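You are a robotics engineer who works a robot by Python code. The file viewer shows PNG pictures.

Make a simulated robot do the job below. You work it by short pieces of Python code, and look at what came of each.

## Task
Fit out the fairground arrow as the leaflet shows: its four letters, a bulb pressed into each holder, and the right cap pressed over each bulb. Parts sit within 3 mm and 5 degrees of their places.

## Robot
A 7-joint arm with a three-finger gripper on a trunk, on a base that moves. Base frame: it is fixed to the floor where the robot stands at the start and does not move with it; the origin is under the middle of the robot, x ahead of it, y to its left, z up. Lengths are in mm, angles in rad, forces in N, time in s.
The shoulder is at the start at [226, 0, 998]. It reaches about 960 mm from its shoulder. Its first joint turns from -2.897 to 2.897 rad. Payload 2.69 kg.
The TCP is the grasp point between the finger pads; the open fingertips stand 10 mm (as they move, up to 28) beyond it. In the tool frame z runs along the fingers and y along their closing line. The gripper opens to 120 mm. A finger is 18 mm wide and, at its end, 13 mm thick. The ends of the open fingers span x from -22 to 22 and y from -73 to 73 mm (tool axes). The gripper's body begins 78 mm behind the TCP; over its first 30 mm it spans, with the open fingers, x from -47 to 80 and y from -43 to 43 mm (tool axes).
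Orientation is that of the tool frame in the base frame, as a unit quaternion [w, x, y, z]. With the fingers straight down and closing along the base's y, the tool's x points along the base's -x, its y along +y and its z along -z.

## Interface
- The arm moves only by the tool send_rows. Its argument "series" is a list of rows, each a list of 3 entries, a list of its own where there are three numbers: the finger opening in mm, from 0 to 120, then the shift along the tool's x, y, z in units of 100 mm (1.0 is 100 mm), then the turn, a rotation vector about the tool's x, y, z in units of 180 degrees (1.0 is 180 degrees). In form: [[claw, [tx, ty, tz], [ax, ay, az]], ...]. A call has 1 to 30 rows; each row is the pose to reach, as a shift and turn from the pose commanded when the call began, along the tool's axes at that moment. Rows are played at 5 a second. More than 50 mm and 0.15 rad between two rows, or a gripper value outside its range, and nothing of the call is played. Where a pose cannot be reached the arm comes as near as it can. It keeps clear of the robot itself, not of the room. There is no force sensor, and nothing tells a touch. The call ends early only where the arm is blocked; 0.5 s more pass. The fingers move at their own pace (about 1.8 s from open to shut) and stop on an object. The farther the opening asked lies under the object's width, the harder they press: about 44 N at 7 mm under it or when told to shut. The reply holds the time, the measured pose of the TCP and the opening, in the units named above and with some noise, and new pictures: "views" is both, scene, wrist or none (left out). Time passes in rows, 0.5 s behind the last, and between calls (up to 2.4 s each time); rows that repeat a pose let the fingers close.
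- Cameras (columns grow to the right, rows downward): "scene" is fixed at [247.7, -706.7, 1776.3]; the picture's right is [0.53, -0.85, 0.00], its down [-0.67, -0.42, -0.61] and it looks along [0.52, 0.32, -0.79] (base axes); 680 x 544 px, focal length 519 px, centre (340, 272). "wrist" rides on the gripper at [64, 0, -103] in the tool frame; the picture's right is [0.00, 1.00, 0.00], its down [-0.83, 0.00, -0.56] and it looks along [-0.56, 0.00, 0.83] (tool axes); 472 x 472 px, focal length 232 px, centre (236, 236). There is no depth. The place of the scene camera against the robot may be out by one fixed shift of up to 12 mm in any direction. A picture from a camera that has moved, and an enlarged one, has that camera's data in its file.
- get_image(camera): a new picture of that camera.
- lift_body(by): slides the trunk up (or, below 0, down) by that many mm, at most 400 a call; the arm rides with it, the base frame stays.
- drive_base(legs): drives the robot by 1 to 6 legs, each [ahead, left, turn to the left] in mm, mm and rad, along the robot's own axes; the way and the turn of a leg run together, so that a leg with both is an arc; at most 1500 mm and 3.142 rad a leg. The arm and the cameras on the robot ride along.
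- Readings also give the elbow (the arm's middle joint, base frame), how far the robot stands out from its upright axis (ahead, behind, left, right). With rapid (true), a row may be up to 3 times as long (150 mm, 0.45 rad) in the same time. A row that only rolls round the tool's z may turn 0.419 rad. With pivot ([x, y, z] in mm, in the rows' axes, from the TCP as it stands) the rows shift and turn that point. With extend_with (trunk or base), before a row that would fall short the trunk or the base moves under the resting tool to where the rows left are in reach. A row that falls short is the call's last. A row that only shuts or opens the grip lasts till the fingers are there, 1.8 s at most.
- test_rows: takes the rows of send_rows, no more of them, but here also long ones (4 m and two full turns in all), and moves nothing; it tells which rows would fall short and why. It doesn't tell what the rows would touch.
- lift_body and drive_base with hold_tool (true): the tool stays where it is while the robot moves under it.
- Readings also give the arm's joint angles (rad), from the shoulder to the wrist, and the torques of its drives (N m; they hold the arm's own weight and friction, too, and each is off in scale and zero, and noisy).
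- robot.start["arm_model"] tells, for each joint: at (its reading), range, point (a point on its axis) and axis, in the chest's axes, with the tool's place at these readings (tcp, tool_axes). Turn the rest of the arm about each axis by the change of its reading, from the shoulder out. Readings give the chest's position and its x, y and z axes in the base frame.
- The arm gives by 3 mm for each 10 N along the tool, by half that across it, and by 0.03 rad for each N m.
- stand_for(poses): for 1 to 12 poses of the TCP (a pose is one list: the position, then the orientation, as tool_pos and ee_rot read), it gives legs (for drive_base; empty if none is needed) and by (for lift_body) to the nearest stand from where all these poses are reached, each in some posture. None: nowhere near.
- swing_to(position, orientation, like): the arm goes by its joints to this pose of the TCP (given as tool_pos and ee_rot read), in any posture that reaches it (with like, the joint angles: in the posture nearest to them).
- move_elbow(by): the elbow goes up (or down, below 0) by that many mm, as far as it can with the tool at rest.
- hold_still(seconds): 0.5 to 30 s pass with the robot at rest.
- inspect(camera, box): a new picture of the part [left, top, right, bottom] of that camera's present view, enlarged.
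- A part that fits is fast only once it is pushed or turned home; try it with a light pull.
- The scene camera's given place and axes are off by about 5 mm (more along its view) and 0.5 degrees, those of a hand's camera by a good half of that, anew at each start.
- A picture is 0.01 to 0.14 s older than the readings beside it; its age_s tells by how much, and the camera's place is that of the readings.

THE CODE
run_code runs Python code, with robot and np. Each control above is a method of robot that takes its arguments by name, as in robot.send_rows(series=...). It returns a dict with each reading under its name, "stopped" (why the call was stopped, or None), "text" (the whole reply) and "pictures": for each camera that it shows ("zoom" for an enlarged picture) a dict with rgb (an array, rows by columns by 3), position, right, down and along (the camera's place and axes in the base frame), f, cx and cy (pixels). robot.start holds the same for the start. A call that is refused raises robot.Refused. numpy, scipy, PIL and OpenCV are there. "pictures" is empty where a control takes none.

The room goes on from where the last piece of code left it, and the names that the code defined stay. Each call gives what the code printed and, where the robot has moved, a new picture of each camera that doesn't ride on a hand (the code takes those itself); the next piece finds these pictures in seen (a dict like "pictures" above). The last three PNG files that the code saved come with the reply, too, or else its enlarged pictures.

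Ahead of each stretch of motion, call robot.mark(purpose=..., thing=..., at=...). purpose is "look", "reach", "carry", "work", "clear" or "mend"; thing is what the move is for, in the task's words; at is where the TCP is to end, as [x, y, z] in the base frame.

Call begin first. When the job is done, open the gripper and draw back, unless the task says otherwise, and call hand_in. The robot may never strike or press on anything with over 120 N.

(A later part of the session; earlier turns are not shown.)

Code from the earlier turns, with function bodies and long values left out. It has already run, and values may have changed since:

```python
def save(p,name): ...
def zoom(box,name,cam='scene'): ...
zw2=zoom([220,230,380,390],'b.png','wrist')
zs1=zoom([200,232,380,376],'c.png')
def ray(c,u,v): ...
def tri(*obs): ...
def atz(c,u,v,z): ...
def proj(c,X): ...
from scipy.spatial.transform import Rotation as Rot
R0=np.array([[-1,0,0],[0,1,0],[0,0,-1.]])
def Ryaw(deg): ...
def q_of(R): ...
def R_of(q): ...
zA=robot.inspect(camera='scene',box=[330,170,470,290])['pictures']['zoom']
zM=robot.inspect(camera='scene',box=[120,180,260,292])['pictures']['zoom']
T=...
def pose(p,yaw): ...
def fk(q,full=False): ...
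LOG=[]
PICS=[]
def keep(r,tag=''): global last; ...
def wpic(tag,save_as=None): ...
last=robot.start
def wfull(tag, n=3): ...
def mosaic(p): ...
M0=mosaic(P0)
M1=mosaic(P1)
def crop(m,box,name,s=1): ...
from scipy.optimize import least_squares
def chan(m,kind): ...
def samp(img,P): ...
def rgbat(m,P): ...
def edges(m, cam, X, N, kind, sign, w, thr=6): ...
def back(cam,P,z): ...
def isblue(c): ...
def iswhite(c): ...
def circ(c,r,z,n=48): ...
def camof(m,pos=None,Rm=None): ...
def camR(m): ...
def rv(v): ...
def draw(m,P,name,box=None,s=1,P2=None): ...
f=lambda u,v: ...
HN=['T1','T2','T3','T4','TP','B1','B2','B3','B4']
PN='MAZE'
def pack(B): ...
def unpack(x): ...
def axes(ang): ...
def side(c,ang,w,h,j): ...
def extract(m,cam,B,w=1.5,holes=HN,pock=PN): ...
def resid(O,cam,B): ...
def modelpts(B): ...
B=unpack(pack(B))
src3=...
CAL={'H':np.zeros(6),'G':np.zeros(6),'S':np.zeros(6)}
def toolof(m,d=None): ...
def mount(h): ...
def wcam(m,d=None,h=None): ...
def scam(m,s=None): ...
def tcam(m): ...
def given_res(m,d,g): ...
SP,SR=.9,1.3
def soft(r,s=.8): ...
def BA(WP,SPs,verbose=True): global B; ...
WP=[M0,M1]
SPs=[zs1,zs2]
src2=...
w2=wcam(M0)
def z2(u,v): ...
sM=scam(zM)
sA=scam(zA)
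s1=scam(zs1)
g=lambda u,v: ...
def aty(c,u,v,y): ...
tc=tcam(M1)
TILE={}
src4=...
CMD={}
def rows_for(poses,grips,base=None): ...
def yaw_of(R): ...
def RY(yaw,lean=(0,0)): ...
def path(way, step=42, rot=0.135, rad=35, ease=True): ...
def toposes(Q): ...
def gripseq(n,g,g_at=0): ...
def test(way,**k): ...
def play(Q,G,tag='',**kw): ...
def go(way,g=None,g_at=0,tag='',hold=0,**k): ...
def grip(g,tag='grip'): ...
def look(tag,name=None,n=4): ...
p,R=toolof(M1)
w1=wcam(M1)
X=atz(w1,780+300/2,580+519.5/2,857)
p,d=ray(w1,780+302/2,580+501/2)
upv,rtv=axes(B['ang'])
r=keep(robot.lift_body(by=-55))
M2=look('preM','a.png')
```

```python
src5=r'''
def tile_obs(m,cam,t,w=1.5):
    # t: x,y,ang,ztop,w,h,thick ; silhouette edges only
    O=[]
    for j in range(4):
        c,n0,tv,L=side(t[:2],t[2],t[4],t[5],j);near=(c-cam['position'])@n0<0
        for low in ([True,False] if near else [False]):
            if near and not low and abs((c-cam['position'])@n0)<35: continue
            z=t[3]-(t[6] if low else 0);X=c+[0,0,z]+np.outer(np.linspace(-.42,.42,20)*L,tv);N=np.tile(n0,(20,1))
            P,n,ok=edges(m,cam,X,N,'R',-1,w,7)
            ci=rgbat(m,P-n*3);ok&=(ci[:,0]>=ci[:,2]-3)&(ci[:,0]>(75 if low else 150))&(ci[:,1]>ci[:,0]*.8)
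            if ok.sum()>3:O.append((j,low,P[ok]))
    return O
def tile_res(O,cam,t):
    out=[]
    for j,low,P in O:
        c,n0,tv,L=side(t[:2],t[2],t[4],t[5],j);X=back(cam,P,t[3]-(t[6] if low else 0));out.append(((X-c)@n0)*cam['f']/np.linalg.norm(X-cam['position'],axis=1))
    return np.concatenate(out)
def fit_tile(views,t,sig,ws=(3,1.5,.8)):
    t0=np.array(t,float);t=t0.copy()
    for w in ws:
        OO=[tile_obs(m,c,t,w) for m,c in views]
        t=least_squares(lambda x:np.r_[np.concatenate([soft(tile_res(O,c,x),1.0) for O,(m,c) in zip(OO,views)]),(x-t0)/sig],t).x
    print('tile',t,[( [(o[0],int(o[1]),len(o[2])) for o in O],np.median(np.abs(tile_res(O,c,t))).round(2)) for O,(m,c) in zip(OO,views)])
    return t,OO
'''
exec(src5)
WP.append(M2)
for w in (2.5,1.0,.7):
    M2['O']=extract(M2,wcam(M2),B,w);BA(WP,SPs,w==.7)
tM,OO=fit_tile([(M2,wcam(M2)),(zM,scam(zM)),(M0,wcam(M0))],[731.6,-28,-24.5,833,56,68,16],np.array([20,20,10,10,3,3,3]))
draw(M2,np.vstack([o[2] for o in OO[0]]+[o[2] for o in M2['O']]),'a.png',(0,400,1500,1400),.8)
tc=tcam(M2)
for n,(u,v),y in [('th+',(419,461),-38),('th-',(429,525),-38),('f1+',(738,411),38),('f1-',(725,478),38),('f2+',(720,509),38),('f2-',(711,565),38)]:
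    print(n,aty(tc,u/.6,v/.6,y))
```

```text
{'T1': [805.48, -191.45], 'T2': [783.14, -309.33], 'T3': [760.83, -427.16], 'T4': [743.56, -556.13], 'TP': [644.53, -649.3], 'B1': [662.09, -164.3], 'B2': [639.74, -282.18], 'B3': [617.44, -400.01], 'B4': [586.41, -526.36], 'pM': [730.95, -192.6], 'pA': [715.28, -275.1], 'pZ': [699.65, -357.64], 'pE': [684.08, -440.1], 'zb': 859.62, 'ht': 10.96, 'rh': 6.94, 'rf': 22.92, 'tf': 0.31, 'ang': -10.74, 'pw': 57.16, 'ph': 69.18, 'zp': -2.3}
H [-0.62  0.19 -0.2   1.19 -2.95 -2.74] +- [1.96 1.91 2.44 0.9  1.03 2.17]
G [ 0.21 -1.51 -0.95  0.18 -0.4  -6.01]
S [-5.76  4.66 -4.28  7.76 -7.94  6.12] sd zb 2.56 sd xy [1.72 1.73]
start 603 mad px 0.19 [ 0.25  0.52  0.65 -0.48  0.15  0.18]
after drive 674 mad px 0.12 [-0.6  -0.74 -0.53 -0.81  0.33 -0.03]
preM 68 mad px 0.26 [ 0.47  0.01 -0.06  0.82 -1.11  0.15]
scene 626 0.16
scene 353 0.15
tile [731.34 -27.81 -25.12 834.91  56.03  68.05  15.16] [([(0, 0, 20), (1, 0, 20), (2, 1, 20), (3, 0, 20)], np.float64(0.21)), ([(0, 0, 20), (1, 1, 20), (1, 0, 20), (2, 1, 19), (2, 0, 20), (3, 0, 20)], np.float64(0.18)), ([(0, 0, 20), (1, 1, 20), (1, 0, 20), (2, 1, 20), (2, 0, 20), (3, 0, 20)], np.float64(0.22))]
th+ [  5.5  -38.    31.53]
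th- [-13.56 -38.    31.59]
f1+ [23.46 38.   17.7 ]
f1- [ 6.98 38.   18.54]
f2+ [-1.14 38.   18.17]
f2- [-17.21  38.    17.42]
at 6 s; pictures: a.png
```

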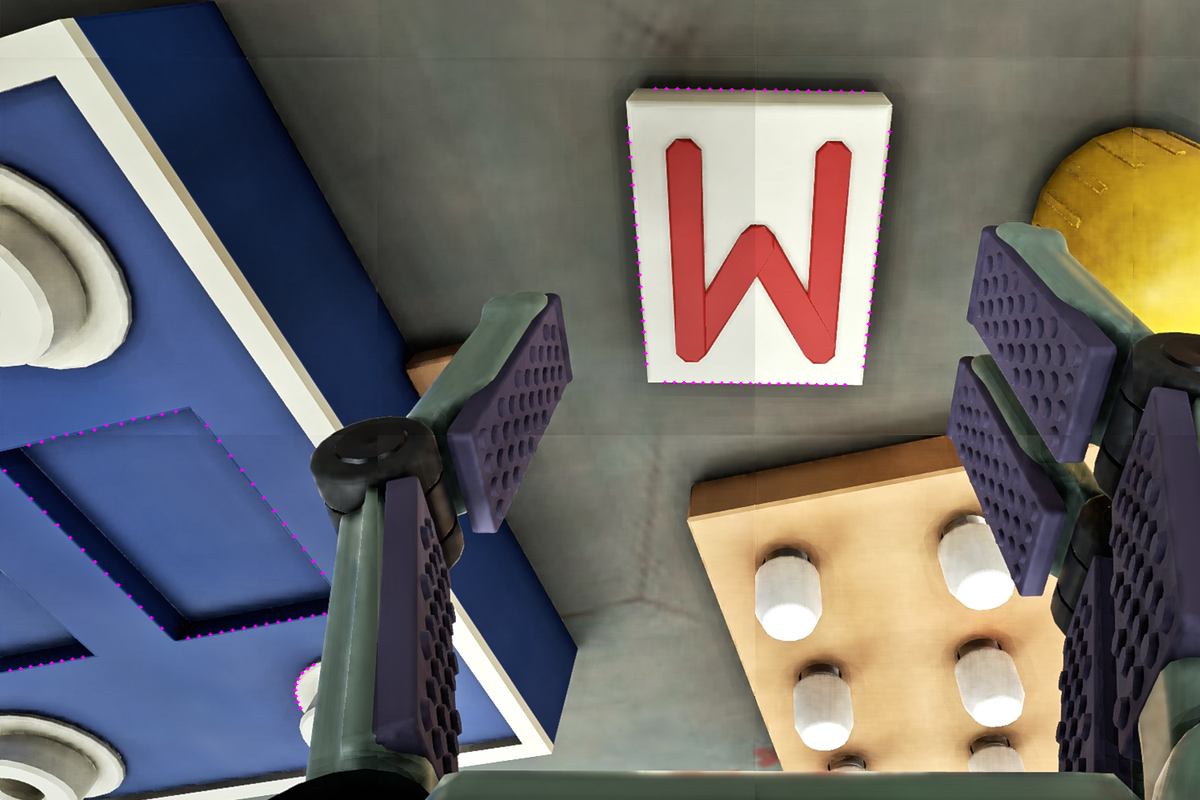

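```python
FT=[(60,np.array([(168,128),(194,218),(905,57),(874,155),(862,197),(838,277)])/.8+[300,650]),(38,np.array([(419,461),(429,525),(738,411),(725,478),(720,509),(711,565)])/.6)]
def ft_res(h):
    hp,hR=mount(h);c=camof(M1,hp,hR);out=[]
    for half,P in FT:
        X=np.array([aty(c,u,v,half*s) for (u,v),s in zip(P,[-1,-1,1,1,1,1])])
        out+=[X[:2,0].mean()/.6,X[2:,0].mean()/.6,(X[:2,2].mean()-X[2:,2].mean())/1.0]
        if half==60: out.append((X[:2,2].mean()/2+X[2:,2].mean()/2-10)/1.0)
    return np.array(out)
src3=src3.replace("(x[:nb]-x0[:nb])/30]","(x[:nb]-x0[:nb])/30,ft_res(h)]").replace("CAL={'H':np.zeros(6),'G':np.zeros(6),'S':np.zeros(6)}","")
exec(src3);BA(WP,SPs);print(ft_res(CAL['H']))
tM,OO=fit_tile([(M2,wcam(M2)),(zM,scam(zM)),(M0,wcam(M0))],tM,np.array([20,20,10,10,3,3,3]),ws=(1.5,.8))
def tipz(g): return 28-(58-np.sqrt(58**2-((g-36)/2)**2))
p,R=toolof(M2);off=p-CMD['p'];print('tool true - cmd',off,yaw_of(R)-CMD['yaw'])
tgt=np.array([tM[0],tM[1],tM[3]-7+tipz(56)])-off*.7;print(tgt)
go([(tgt,tM[2])],g=72,tag='atM',step=25)
M3=look('atM','a.png')
```

```text
{'T1': [804.77, -193.12], 'T2': [782.57, -310.98], 'T3': [760.4, -428.81], 'T4': [743.28, -557.76], 'TP': [644.39, -651.01], 'B1': [661.41, -166.14], 'B2': [639.19, -284.0], 'B3': [617.03, -401.82], 'B4': [586.14, -528.17], 'pM': [730.27, -194.35], 'pA': [714.69, -276.84], 'pZ': [699.16, -359.37], 'pE': [683.69, -441.83], 'zb': 859.76, 'ht': 10.95, 'rh': 6.94, 'rf': 22.91, 'tf': 0.31, 'ang': -10.68, 'pw': 57.14, 'ph': 69.16, 'zp': -2.3}
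H [-0.31 -1.89 -0.28  1.21 -2.91 -3.79] +- [0.32 0.21 0.93 0.89 1.03 1.8 ]
G [ 0.22 -1.58 -0.95  0.2  -0.4  -5.95]
S [-5.66  2.51 -4.4   7.77 -7.87  7.24] sd zb 1.15 sd xy [0.73 0.63]
start 603 mad px 0.19 [ 0.08  0.48  0.63 -0.49  0.17  0.19]
after drive 674 mad px 0.12 [-0.63 -0.52 -0.56 -0.77  0.36  0.02]
preM 68 mad px 0.29 [ 0.71 -0.05 -0.01  0.82 -1.16  0.25]
scene 626 0.16
scene 353 0.14
[ 0.02 -0.05 -0.32  0.01 -0.33  0.29  0.03]
tile [730.56 -29.45 -25.05 834.93  56.32  68.08  15.09] [([(0, 0, 20), (2, 1, 20)], np.float64(0.19)), ([(0, 0, 20), (1, 1, 20), (1, 0, 20), (2, 1, 19), (2, 0, 20), (3, 0, 20)], np.float64(0.13)), ([(0, 0, 20), (1, 1, 20), (1, 0, 20), (2, 1, 20), (2, 0, 20), (3, 0, 20)], np.float64(0.17))]
tool true - cmd [ 0.11 -0.55 -0.11] 0.028513793419591593
[730.49 -29.06 855.14]
atM stop None t 7.6 pos [727.0, -29.7, 855.2] q [0.001, 0.216, 0.976, -0.001] grip 72.3 
   J [0.757, 1.897, -1.248, 2.276, 2.023, -1.592, 2.011] elbow [700.1, -388.6, 1067.3] chest [330.3, -182.5, 940.7] 
   tq [1.09, 12.79, 7.56, -3.07, -0.37, -0.07, 0.13]
   err [-3.49 -0.64  0.06] mrad [-2.39 -1.52  1.67] rows 4
at 8 s; pictures: scene, a.png
```

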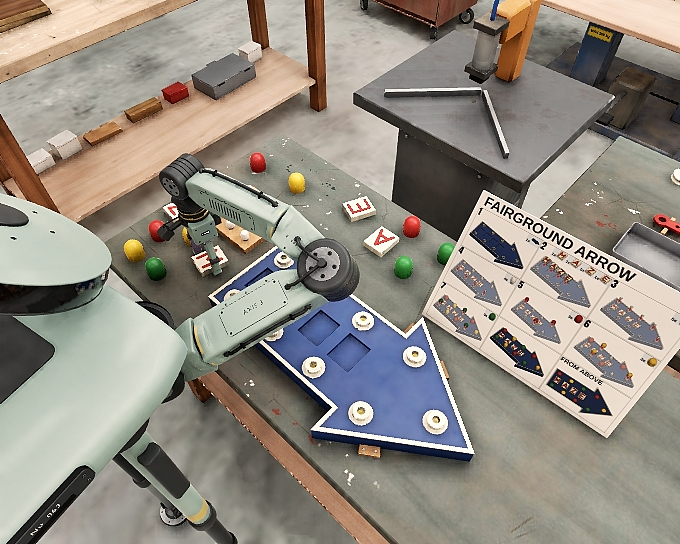

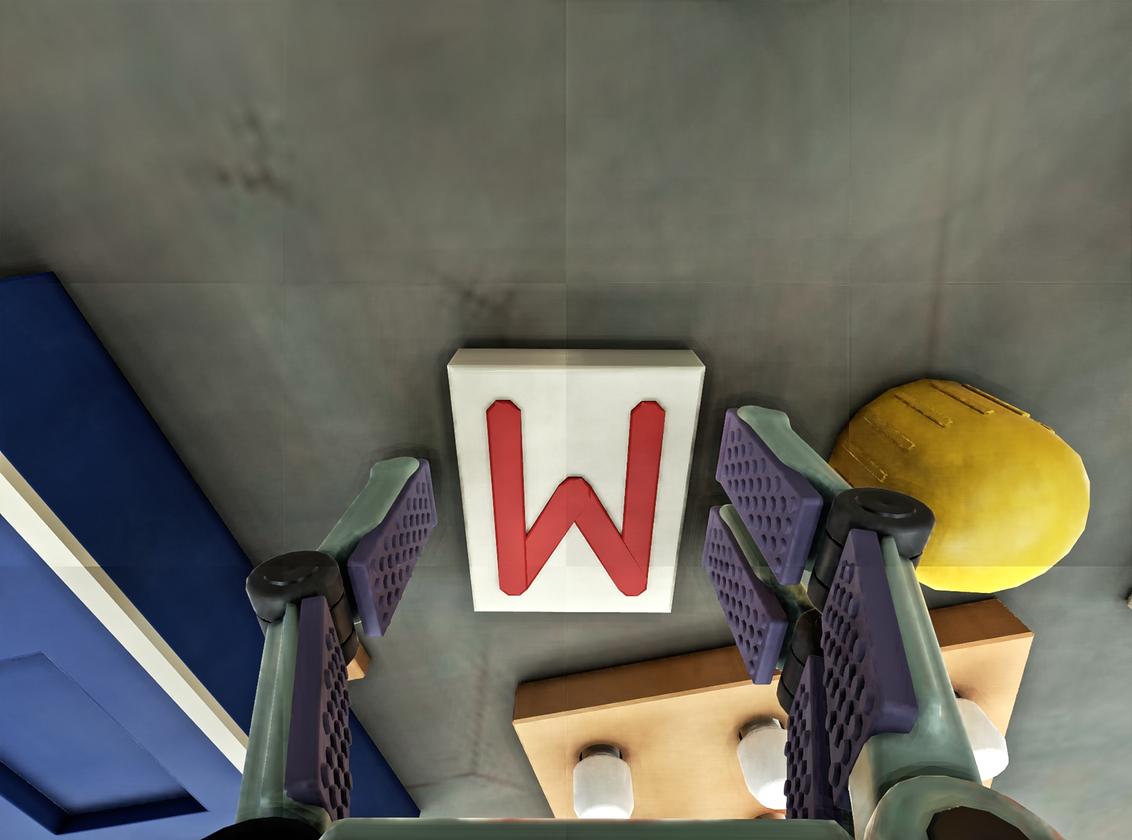

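```python
def hcam(m):  # camera in a hand frame with z up, x away from the camera, TCP at the origin
    hp,hR=mount(CAL['H']);return camof(m,R0@hp,R0@hR)
SIG=np.array([20,20,10,10,.01,.01,.3])
t,OO=fit_tile([(M3,hcam(M3))],[0,0,0,-20,56,68,15.2],SIG)
print('cam reading - cmd', M3['position']-(CMD['p']+CMD['R']@mount(CAL['G'])[0]))
if abs(t[1])<2 and abs(t[0])<4 and -22<t[3]<-18:
    grip(51)
    M4=look('heldM','a.png');hM,OO=fit_tile([(M4,hcam(M4))],t,SIG)
    draw(M4,np.vstack([o[2] for o in OO[0]]),'b.png',(600,500,1300,1150),1.4)
```

```text
tile [  1.44   0.28  -0.14 -20.84  56.    68.    15.25] [([(0, 0, 20), (1, 0, 20), (2, 1, 20), (3, 0, 6)], np.float64(0.13))]
cam reading - cmd [-2.04  0.4  -0.09]
grip stop None t 8.6 pos [727.0, -29.7, 855.1] q [0.001, 0.216, 0.976, -0.001] grip 56.0 
   J [0.756, 1.897, -1.25, 2.276, 2.023, -1.592, 2.011] elbow [700.1, -388.6, 1067.3] chest [330.4, -182.5, 940.7] 
   tq [1.01, 12.85, 7.76, -3.24, -0.29, -0.09, 0.11]
   err [-3.49 -0.64 -0.04] mrad [-2.39 -1.52  1.67] rows 1
tile [  1.62  -0.08   0.13 -20.76  56.    68.    15.3 ] [([(0, 0, 20), (1, 0, 13), (2, 1, 20), (3, 0, 5)], np.float64(0.12))]
at 9 s; pictures: scene, a.png, b.png
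```

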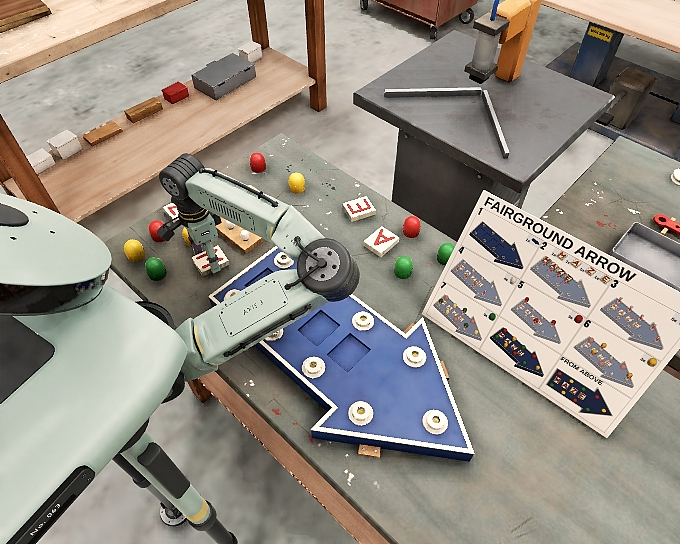

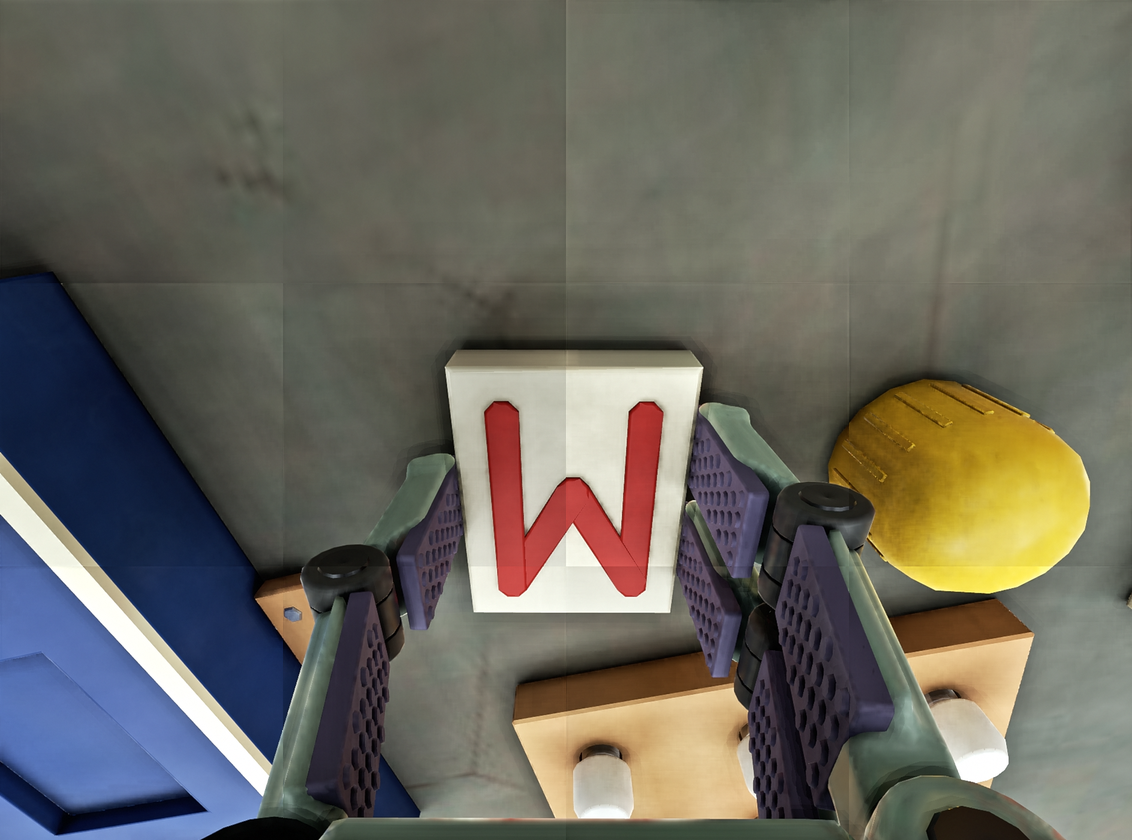

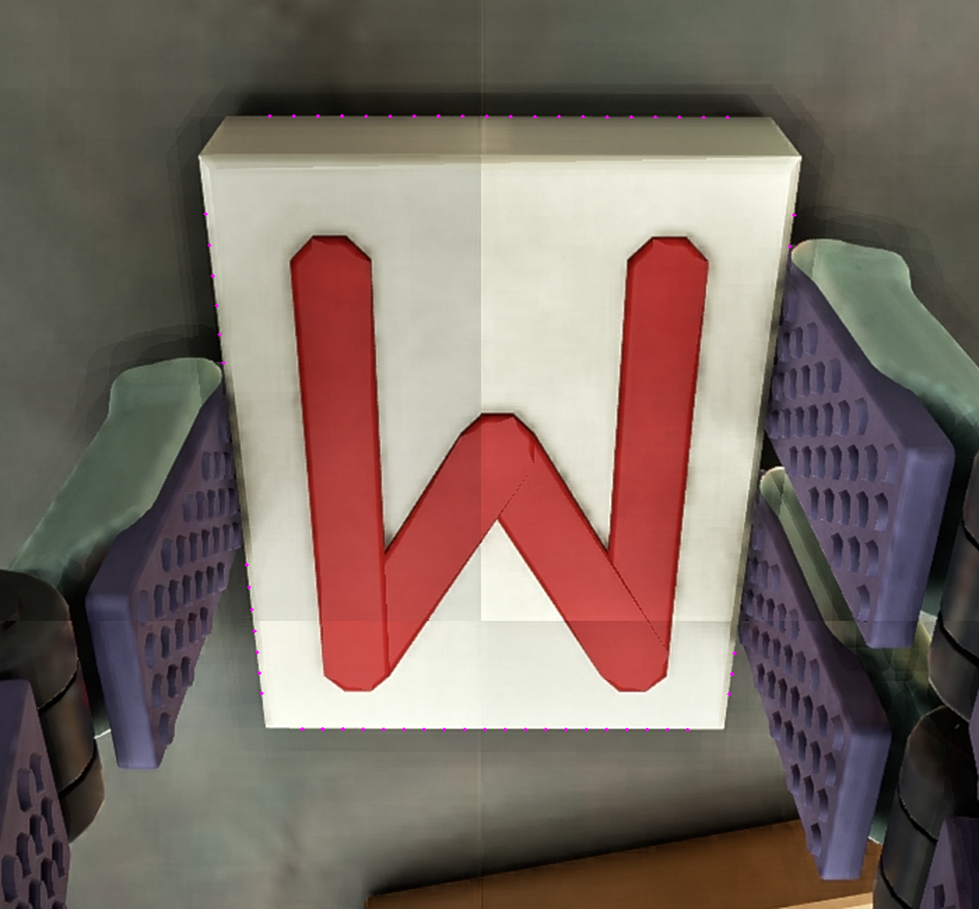

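```python
src6=r'''
HOLES=list(HN);POCK=list(PN)
def pnp(m,ws=(3,1.2,.7),holes=None,pock=None,quiet=False):
    holes=HOLES if holes is None else holes;pock=POCK if pock is None else pock
    if 'd' not in m:
        m['d']=np.zeros(6);m['d']=least_squares(lambda d:np.r_[d/[SP,SP,SP,SR,SR,SR],given_res(m,d,CAL['G'])],np.zeros(6)).x
    for w in ws:
        m['O']=extract(m,wcam(m),B,w,holes,pock)
        res=least_squares(lambda d:np.r_[d/[SP,SP,SP,SR,SR,SR],given_res(m,d,CAL['G']),soft(resid(m['O'],wcam(m,d),B))],m['d']);m['d']=res.x
    sd=np.sqrt(np.diag(np.linalg.inv(res.jac.T@res.jac)));r=resid(m['O'],wcam(m),B);p,R=toolof(m)
    m['off']=p-m['cmd'][0];m['roff']=Rot.from_matrix(R@m['cmd'][1].T).as_rotvec()
    if not quiet: print('pnp',m['tag'],len(r),'mad',np.median(np.abs(r)).round(2) if len(r) else None,'d',m['d'],'sd',sd[:3],'\n    true-cmd',m['off'],'mrad',m['roff']*1e3,sorted(set(o[1] if o[0]!='po' else o[1][0] for o in m['O'])))
    return p,R
def inworld(m,h):  # point of the hand frame -> base frame
    p,R=toolof(m);return p+R@(R0.T@np.array(h,float))
def wrap(a,per=360): return (a+per/2)%per-per/2
def tile_err(m,k,t0):
    t,OO=fit_tile([(m,hcam(m))],t0,SIG,ws=(1.5,.8));p,R=pnp(m)
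    X=inworld(m,[t[0],t[1],t[3]-t[6]]);e=np.r_[B['p'+k],B['zb']+B['zp']]-X;ea=wrap(B['ang']-(yaw_of(R)+t[2]),180)
    print('to pocket mouth',e,'deg',round(ea,2));m['t']=t;m['OO']=OO;return e,ea
def showfit(m,name,box=(0,0,1888,1400),s=.6):
    P=[o[2] for o in m['O']]+([o[2] for o in m['OO'][0]] if 'OO' in m else []);draw(m,np.vstack(P) if P else None,name,box,s)
def hover_for(k,h,yaw0,gap):
    yaw=yaw0-h[2];o=Rot.from_euler('z',yaw,degrees=True).apply([h[0],h[1],h[3]-h[6]])
    return np.r_[B['p'+k],B['zb']+B['zp']+gap]-o,yaw
'''
exec(src6)
tgt,yw=hover_for('M',hM,B['ang'],4);print(tgt,yw)
robot.mark(purpose='carry',thing='letter M',at=(tgt-[0,0,11.5]).tolist())
go([(CMD['p']+[0,0,72],CMD['yaw']),(tgt+[0,0,30],yw),(tgt,yw)],tag='overM',rad=30)
M5=look('overM');e,ea=tile_err(M5,'M',hM);showfit(M5,'a.png');WP.append(M5)
```

```text
[ 728.69 -193.97  897.52] -10.808384670510787
overM stop None t 10.6 pos [726.2, -196.9, 898.3] q [0.001, 0.092, 0.996, -0.002] grip 56.0 
   J [1.283, 1.826, -1.045, 2.316, 2.119, -1.759, 1.34] elbow [558.6, -504.5, 1049.5] chest [330.4, -182.5, 940.5] 
   tq [1.45, 12.09, 7.52, -4.03, -0.27, -0.01, 0.15]
   err [-2.49 -2.93  0.78] mrad [-4.17 -1.61  4.43] rows 8
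tile [  1.61  -0.08   0.11 -20.69  56.    68.    15.38] [([(0, 0, 20), (1, 0, 13), (2, 1, 20), (3, 0, 5)], np.float64(0.09))]
pnp overM 208 mad 0.31 d [ 1.02  2.05  1.26  1.28  0.55 -1.8 ] sd [0.04 0.04 0.05] 
    true-cmd [-1.47 -0.88  2.04] mrad [-2.89 -1.06  2.63] ['A', 'B1', 'B2', 'M', 'T1', 'T2', 'Z']
to pocket mouth [ 1.44  0.98 -6.03] deg -0.13
at 11 s; pictures: scene, a.png
```

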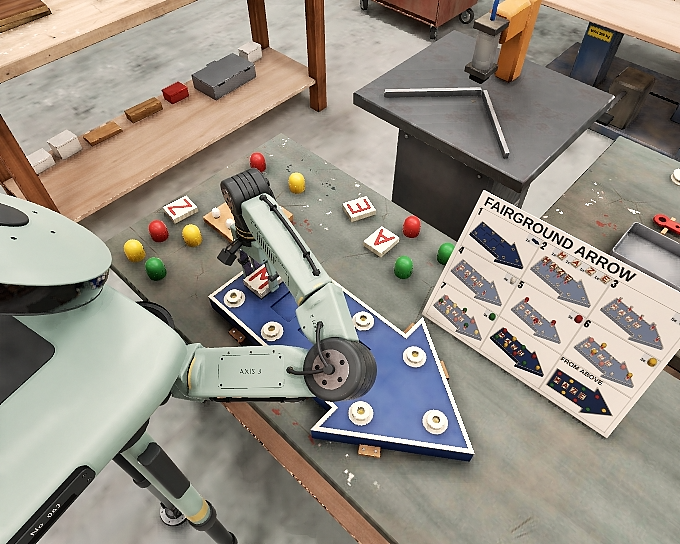

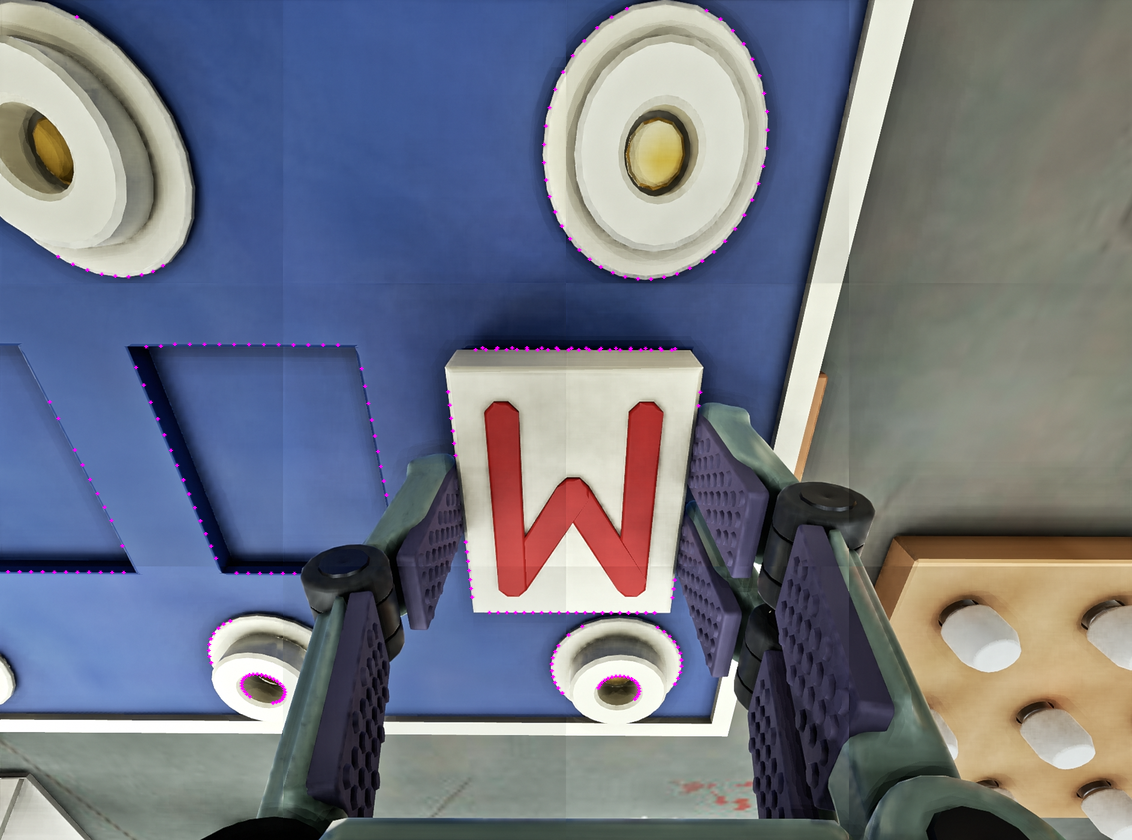

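```python
src2=src2.replace(".min(1)>200)",".min(1)>170)").replace("if k in holes and ok.sum()>4:","if k in holes and ok.sum()>3:");exec(src2)
POCK=list('AZE')
pnp(M5,ws=(1.2,.7));BA(WP,SPs)
e,ea=tile_err(M5,'M',hM);showfit(M5,'a.png')
# pocket depth, from the far wall of the A pocket
c=wcam(M5);upv,rtv=axes(B['ang'])
crop(M5,(200,500,700,1000),'b.png',2)
```

```text
pnp overM 231 mad 0.31 d [ 1.06  2.04  1.23  1.13  0.59 -1.85] sd [0.04 0.03 0.05] 
    true-cmd [-1.44 -0.89  2.01] mrad [-3.04 -1.02  2.57] ['A', 'B1', 'B2', 'T1', 'T2', 'Z']
{'T1': [804.41, -193.81], 'T2': [782.17, -311.54], 'T3': [759.97, -429.29], 'T4': [742.82, -558.15], 'TP': [643.95, -651.31], 'B1': [661.09, -166.78], 'B2': [638.89, -284.54], 'B3': [616.69, -402.26], 'B4': [585.78, -528.52], 'pM': [729.94, -194.97], 'pA': [714.31, -277.37], 'pZ': [698.81, -359.86], 'pE': [683.31, -442.27], 'zb': 859.57, 'ht': 10.95, 'rh': 6.95, 'rf': 22.88, 'tf': 0.27, 'ang': -10.69, 'pw': 57.18, 'ph': 69.19, 'zp': -2.32}
H [-0.31 -1.85 -0.29  0.94 -2.89 -2.88] +- [0.31 0.2  0.93 0.76 0.87 1.69]
G [ 0.11 -1.15 -1.46  0.1  -0.43 -5.99]
S [-6.13  2.57 -5.19  7.58 -8.13  6.83] sd zb 1.09 sd xy [0.63 0.53]
start 603 mad px 0.22 [-0.02  0.04  0.2  -0.85  0.06  0.64]
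after drive 674 mad px 0.12 [-0.97 -0.94 -0.95 -1.14  0.17  0.59]
preM 68 mad px 0.28 [ 0.47 -0.53 -0.09  0.66 -1.06  0.28]
overM 231 mad px 0.23 [ 0.73  1.39  0.92  1.    0.09 -1.16]
scene 626 0.14
scene 353 0.14
tile [  1.61  -0.07   0.06 -20.68  56.    68.    15.38] [([(0, 0, 20), (1, 0, 13), (2, 1, 20), (3, 0, 5)], np.float64(0.09))]
pnp overM 231 mad 0.23 d [ 0.73  1.39  0.92  0.98  0.14 -1.17] sd [0.03 0.03 0.05] 
    true-cmd [-1.76 -1.54  1.71] mrad [-3.19 -1.48  3.26] ['A', 'B1', 'B2', 'T1', 'T2', 'Z']
to pocket mouth [ 1.39  1.02 -5.91] deg -0.12
at 11 s; pictures: a.png, b.png
```

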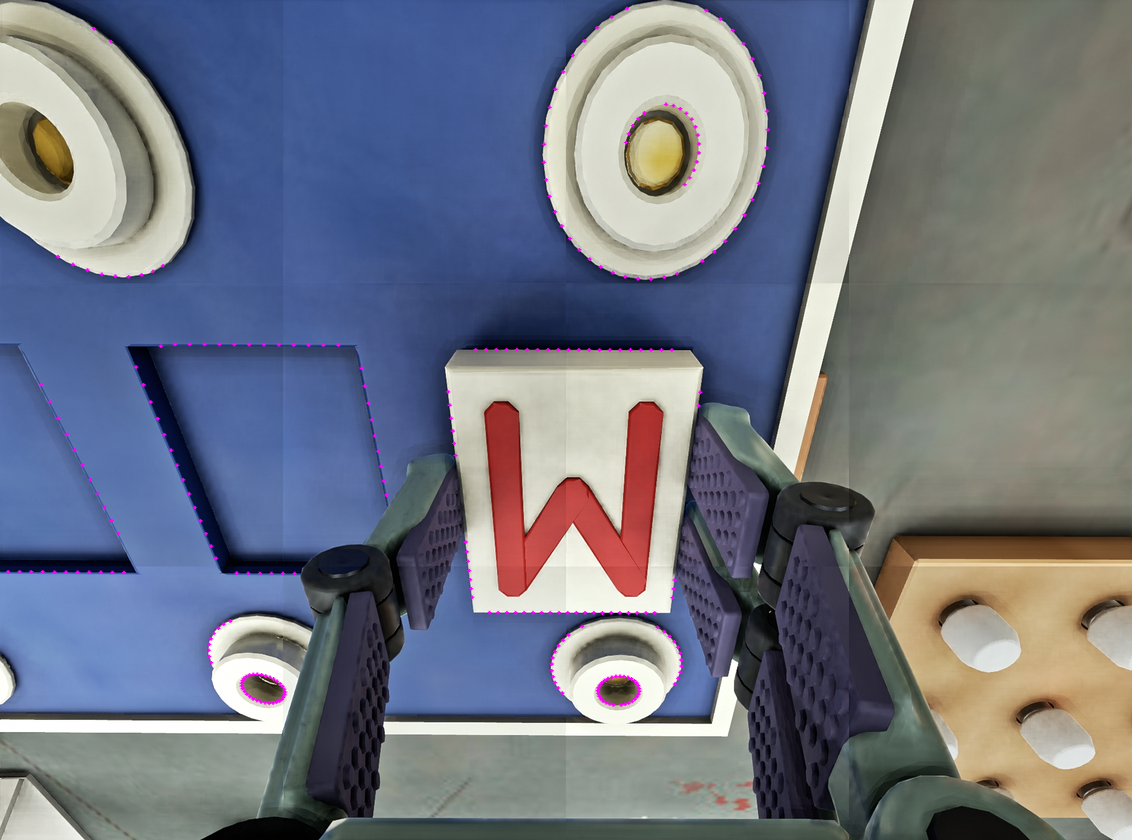

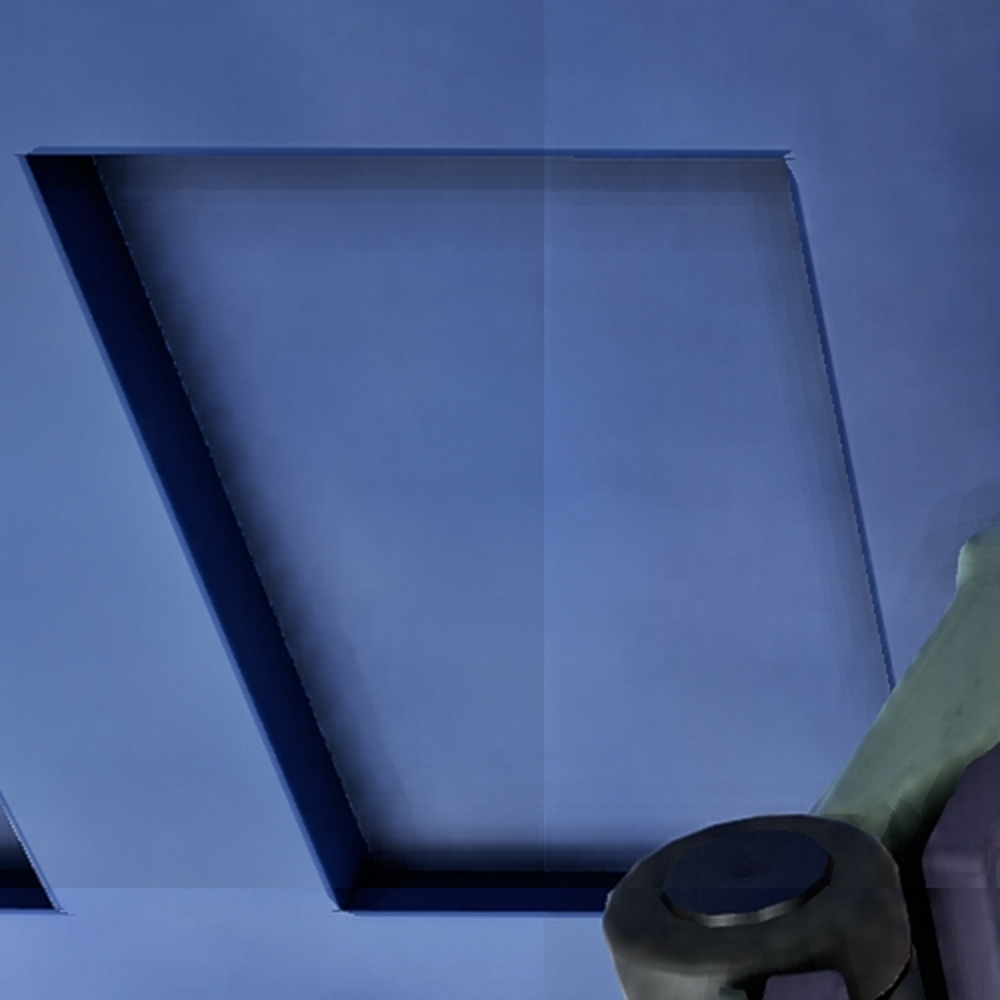

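```python
p,d=ray(c,200+240/2,500+530/2);Xw=np.r_[B['pA'],857]+rtv*B['pw']/2;F=p+d*((Xw-p)@rtv)/(d@rtv);DEP=B['zb']+B['zp']-F[2];print('floor',F,DEP)
def sink(e,ea,dz,n=3,tag='in',pre=.5,hold=0):
    # first row takes the sideways correction, the others go straight down
    p0=CMD['p'].copy();y=CMD['yaw']+ea;z1=e[2]*pre
    Q=[np.r_[p0+[e[0],e[1],z1],y,CMD['lean']]]+[np.r_[p0+[e[0],e[1],z],y,CMD['lean']] for z in np.linspace(z1,e[2]-dz,n+1)[1:]]
    Q+=Q[-1:]*hold
    return play(np.array(Q),[CMD['g']]*len(Q),tag)
if 6<DEP<9:
    sink(e,ea,DEP)
    M6=look('inM');e2,ea2=tile_err(M6,'M',hM);showfit(M6,'a.png')
```

```text
floor [ 707.76 -305.23  850.6 ] 6.658037913186718
in stop None t 11.6 pos [728.4, -193.7, 887.8] q [0.001, 0.093, 0.996, -0.001] grip 56.0 
   J [1.283, 1.819, -1.08, 2.334, 2.091, -1.735, 1.344] elbow [557.2, -504.2, 1044.8] chest [329.2, -181.7, 942.3] 
   tq [-0.28, 10.93, 4.67, -1.28, 0.32, 0.47, 0.21]
   err [-1.68 -0.75  2.85] mrad [-2.18 -1.8   4.54] rows 4
tile [  3.27  -0.43   0.07 -22.67  56.    68.    14.8 ] [([(0, 0, 20), (1, 0, 13), (2, 1, 9), (3, 0, 16)], np.float64(0.38))]
pnp inM 222 mad 0.26 d [ 0.37 -0.54  0.5  -0.73 -0.49 -1.55] sd [0.03 0.03 0.05] 
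    true-cmd [-1.3  -1.28  3.36] mrad [-2.92 -2.29  2.98] ['A', 'B1', 'B2', 'T1', 'T2', 'Z']
to pocket mouth [-2.05  0.41  6.41] deg 0.0
at 12 s; pictures: scene, a.png
```

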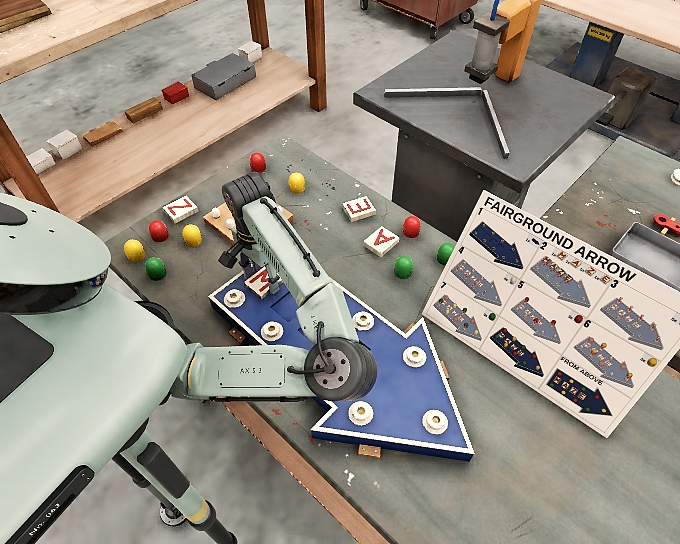

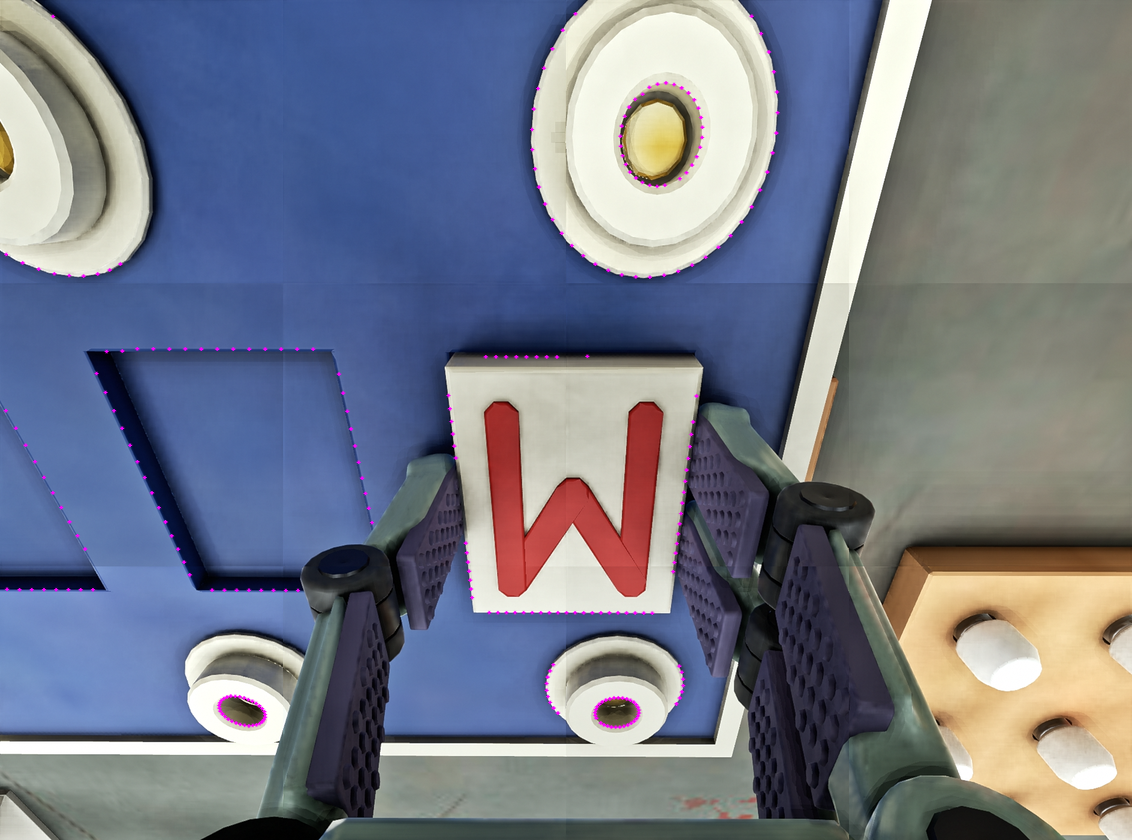

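```python
def release(g,up,thing,tag='rel',step=30):
    robot.mark(purpose='clear',thing=thing,at=(CMD['p']+[0,0,up]).tolist())
    Q=path([(CMD['p']+[0,0,up],CMD['yaw'],CMD['lean'])],step=step,ease=False);Q=np.vstack([np.r_[CMD['p'],CMD['yaw'],CMD['lean']],Q])
    return play(Q,[g]*len(Q),tag)
tA,_=fit_tile([(M1,wcam(M1)),(zA,scam(zA))],[1000,-339,168.6,834.7,56,68,15.3],np.array([20,20,10,.5,.01,.01,.3]))
tE,_=fit_tile([(zA,scam(zA))],[1066,-236,145.7,834.7,56,68,15.3],np.array([20,20,10,.01,.01,.01,.3]))
tZ,_=fit_tile([(zM,scam(zM))],[820.5,148.5,-18.2,834.7,56,68,15.3],np.array([20,20,10,.01,.01,.01,.3]))
release(72,45,'letter M')
M7=look('afterM');pnp(M7);WP.append(M7)
tt,OO=fit_tile([(M7,wcam(M7))],[*B['pM'],B['ang'],867,56,68,9.5],np.array([20,20,10,10,.01,.01,2]));M7['OO']=OO;showfit(M7,'a.png');print(B['pM'],B['ang'])
robot.mark(purpose='reach',thing='letter A',at=[tA[0],tA[1],855])
go([([tA[0]-40,tA[1]+20,935],tA[2]-180),([tA[0],tA[1],890],tA[2]-180)],tag='preA')
M8=look('preA','b.png');t,OO=fit_tile([(M8,hcam(M8))],[0,0,0,-55.5,56,68,15.3],SIG)
```

```text
tile [ 997.33 -340.    169.44  835.17   56.     68.     15.29] [([(0, 1, 20), (0, 0, 20), (1, 0, 20), (2, 0, 20), (3, 1, 20), (3, 0, 19)], np.float64(0.28)), ([(0, 1, 20), (0, 0, 20), (1, 0, 20), (2, 0, 20), (3, 1, 20), (3, 0, 20)], np.float64(0.13))]
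tile [1063.65 -236.86  145.94  834.7    56.     68.     15.12] [([(0, 1, 20), (0, 0, 20), (1, 0, 20), (2, 0, 20), (3, 1, 20), (3, 0, 20)], np.float64(0.09))]
tile [818.78 147.64 -17.74 834.7   56.    68.    15.18] [([(0, 0, 20), (1, 1, 20), (1, 0, 20), (2, 1, 8), (2, 0, 20), (3, 0, 20)], np.float64(0.1))]
rel stop None t 13.0 pos [728.8, -194.3, 928.8] q [0.002, 0.093, 0.996, -0.001] grip 71.9 
   J [1.271, 1.862, -0.99, 2.262, 2.175, -1.796, 1.335] elbow [560.3, -499.1, 1065.4] chest [329.4, -181.5, 942.0] 
   tq [0.29, 12.52, 6.51, -4.52, -0.25, -0.19, 0.04]
   err [-1.28 -1.35 -1.15] mrad [-2.37 -3.79  4.54] rows 3
pnp afterM 255 mad 0.17 d [-0.67  0.8   1.05 -0.24  0.27 -1.65] sd [0.05 0.05 0.05] 
    true-cmd [-1.95 -0.55 -0.1 ] mrad [-2.62 -3.51  2.89] ['A', 'B1', 'B2', 'T1', 'Z']
tile [ 730.45 -194.71  -10.7   867.68   56.     68.      0.32] [([(0, 0, 20), (1, 0, 20), (2, 1, 20), (3, 0, 20)], np.float64(0.15))]
[ 729.94 -194.97] -10.68653719147334
preA stop None t 15.3 pos [995.2, -339.5, 891.2] q [-0.002, 0.094, 0.996, 0.0] grip 71.9 
   J [0.949, 1.815, -1.393, 1.307, 1.768, -1.805, 0.59] elbow [664.2, -444.5, 1037.5] chest [329.4, -181.6, 941.8] 
   tq [1.02, 21.48, 9.11, -1.18, -0.33, -0.04, 0.16]
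   err [-2.13  0.5   1.2 ] mrad [ 0.37  3.98 -3.88] rows 9
tile [  0.    -0.18   0.19 -55.38  56.    68.    15.3 ] [([(1, 0, 20), (3, 0, 20)], np.float64(0.11))]
at 15 s; pictures: scene, a.png, b.png
```

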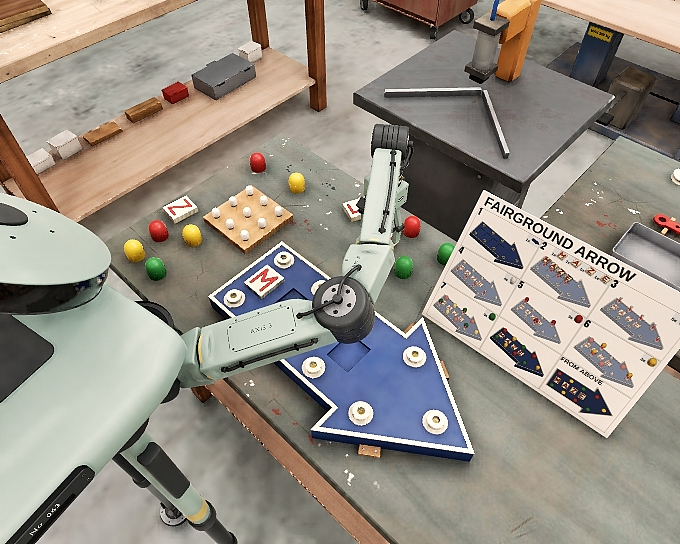

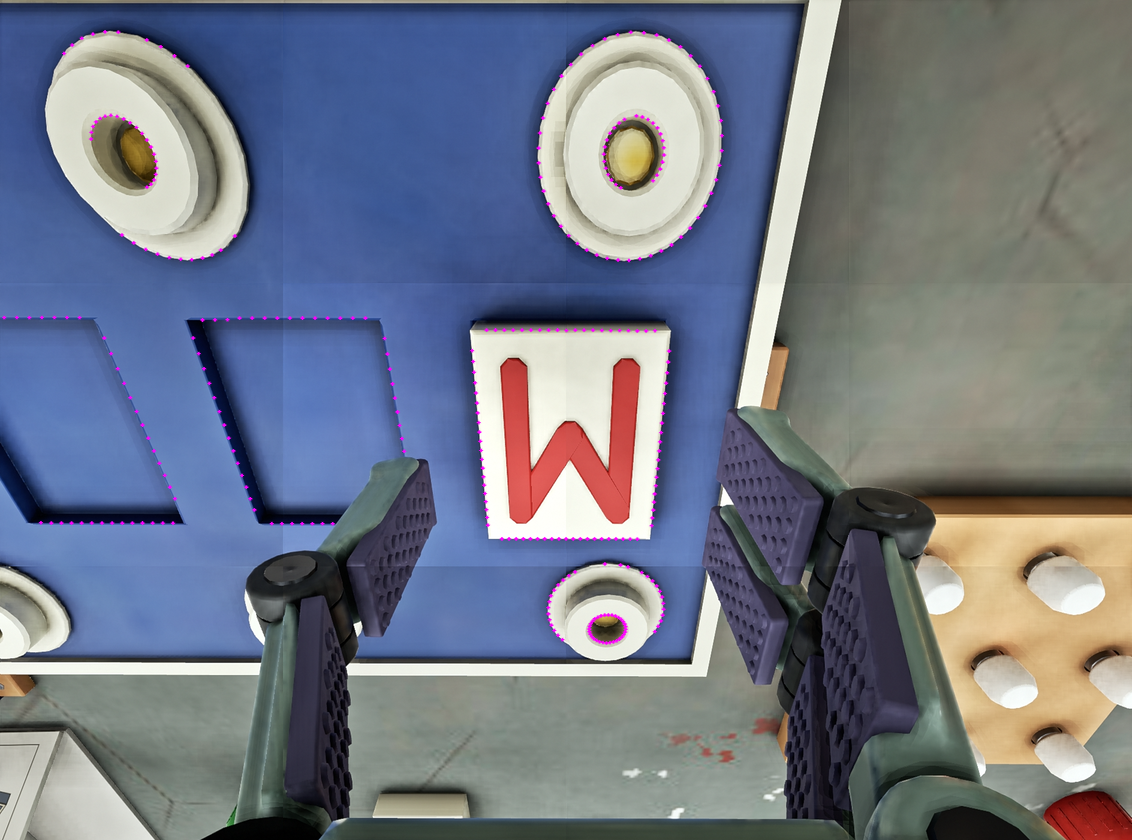

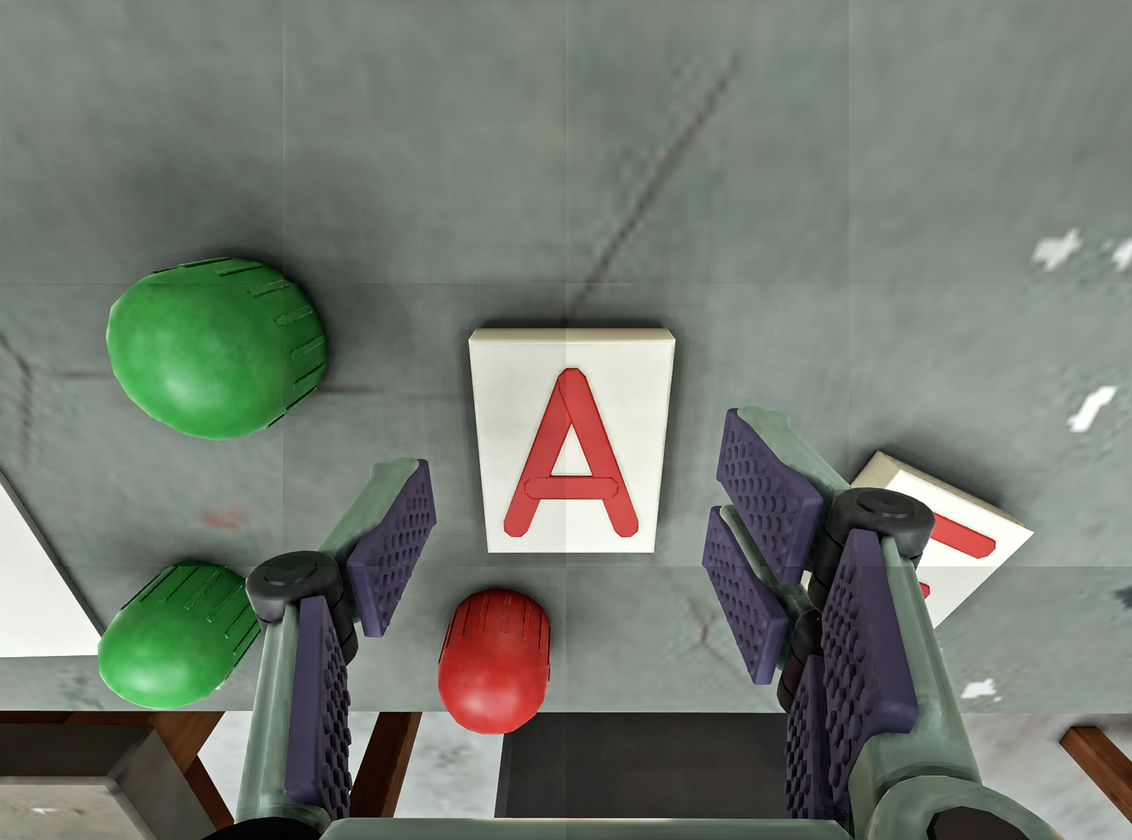

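```python
def pick_tile(m,name,z0):
    t,OO=fit_tile([(m,hcam(m))],[0,0,0,z0,56,68,15.3],np.array([20,20,10,1.5,.01,.01,.3]),ws=(6,2,.8))
    assert len(set(o[0] for o in OO[0]))>=3 and abs(t[3]-z0)<3.5 and abs(t[2])<4,t
    d=Rot.from_euler('z',CMD['yaw'],degrees=True).apply([t[0],t[1],t[3]+20.0])
    go([(CMD['p']+d,CMD['yaw']+t[2])],step=22,tag='at'+name)
    grip(51);m2=look('held'+name)
    h,OO=fit_tile([(m2,hcam(m2))],[0,0,0,-20,56,68,15.3],SIG,ws=(4,1.5,.8));m2['OO']=OO;m2['O']=[];showfit(m2,'b.png')
    assert 54<last['grip_width']<58
    return h
hA=pick_tile(M8,'A',-55.3)
tgt,yw=hover_for('A',hA,B['ang']+180,4);print(tgt,yw)
way=[(CMD['p']+[0,0,80],CMD['yaw']),(tgt+[0,0,38],yw),(tgt,yw)]
test(way,rot=.147)
```

```text
tile [  3.33  -0.16   0.19 -55.25  56.    68.    15.42] [([(0, 0, 20), (1, 0, 20), (2, 1, 20), (3, 0, 20)], np.float64(0.08))]
atA stop None t 16.3 pos [1000.9, -340.2, 855.1] q [-0.001, 0.089, 0.996, -0.001] grip 71.9 
   J [0.953, 1.778, -1.435, 1.332, 1.744, -1.751, 0.585] elbow [663.0, -448.2, 1021.0] chest [330.2, -182.9, 941.1] 
   tq [0.57, 21.29, 8.98, -1.31, -0.29, -0.04, 0.07]
   err [0.33 0.57 0.35] mrad [-1.81  2.17  2.72] rows 3
grip stop None t 17.4 pos [1001.0, -340.1, 855.2] q [0.0, 0.089, 0.996, -0.001] grip 56.0 
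   J [0.953, 1.778, -1.435, 1.332, 1.744, -1.751, 0.585] elbow [663.0, -448.2, 1021.0] chest [330.2, -182.9, 941.1] 
   tq [0.91, 21.71, 9.03, -0.84, -0.22, -0.11, 0.11]
   err [0.43 0.67 0.45] mrad [-1.99  0.18  2.72] rows 1
tile [ -2.2   -0.08  -0.14 -20.23  56.    68.    15.39] [([(0, 0, 20), (1, 0, 14), (2, 1, 20), (3, 0, 6)], np.float64(0.12))]
[ 712.14 -277.04  896.87] 169.45286038884535
25 every row is in reach
at 17 s; pictures: scene, b.png
```

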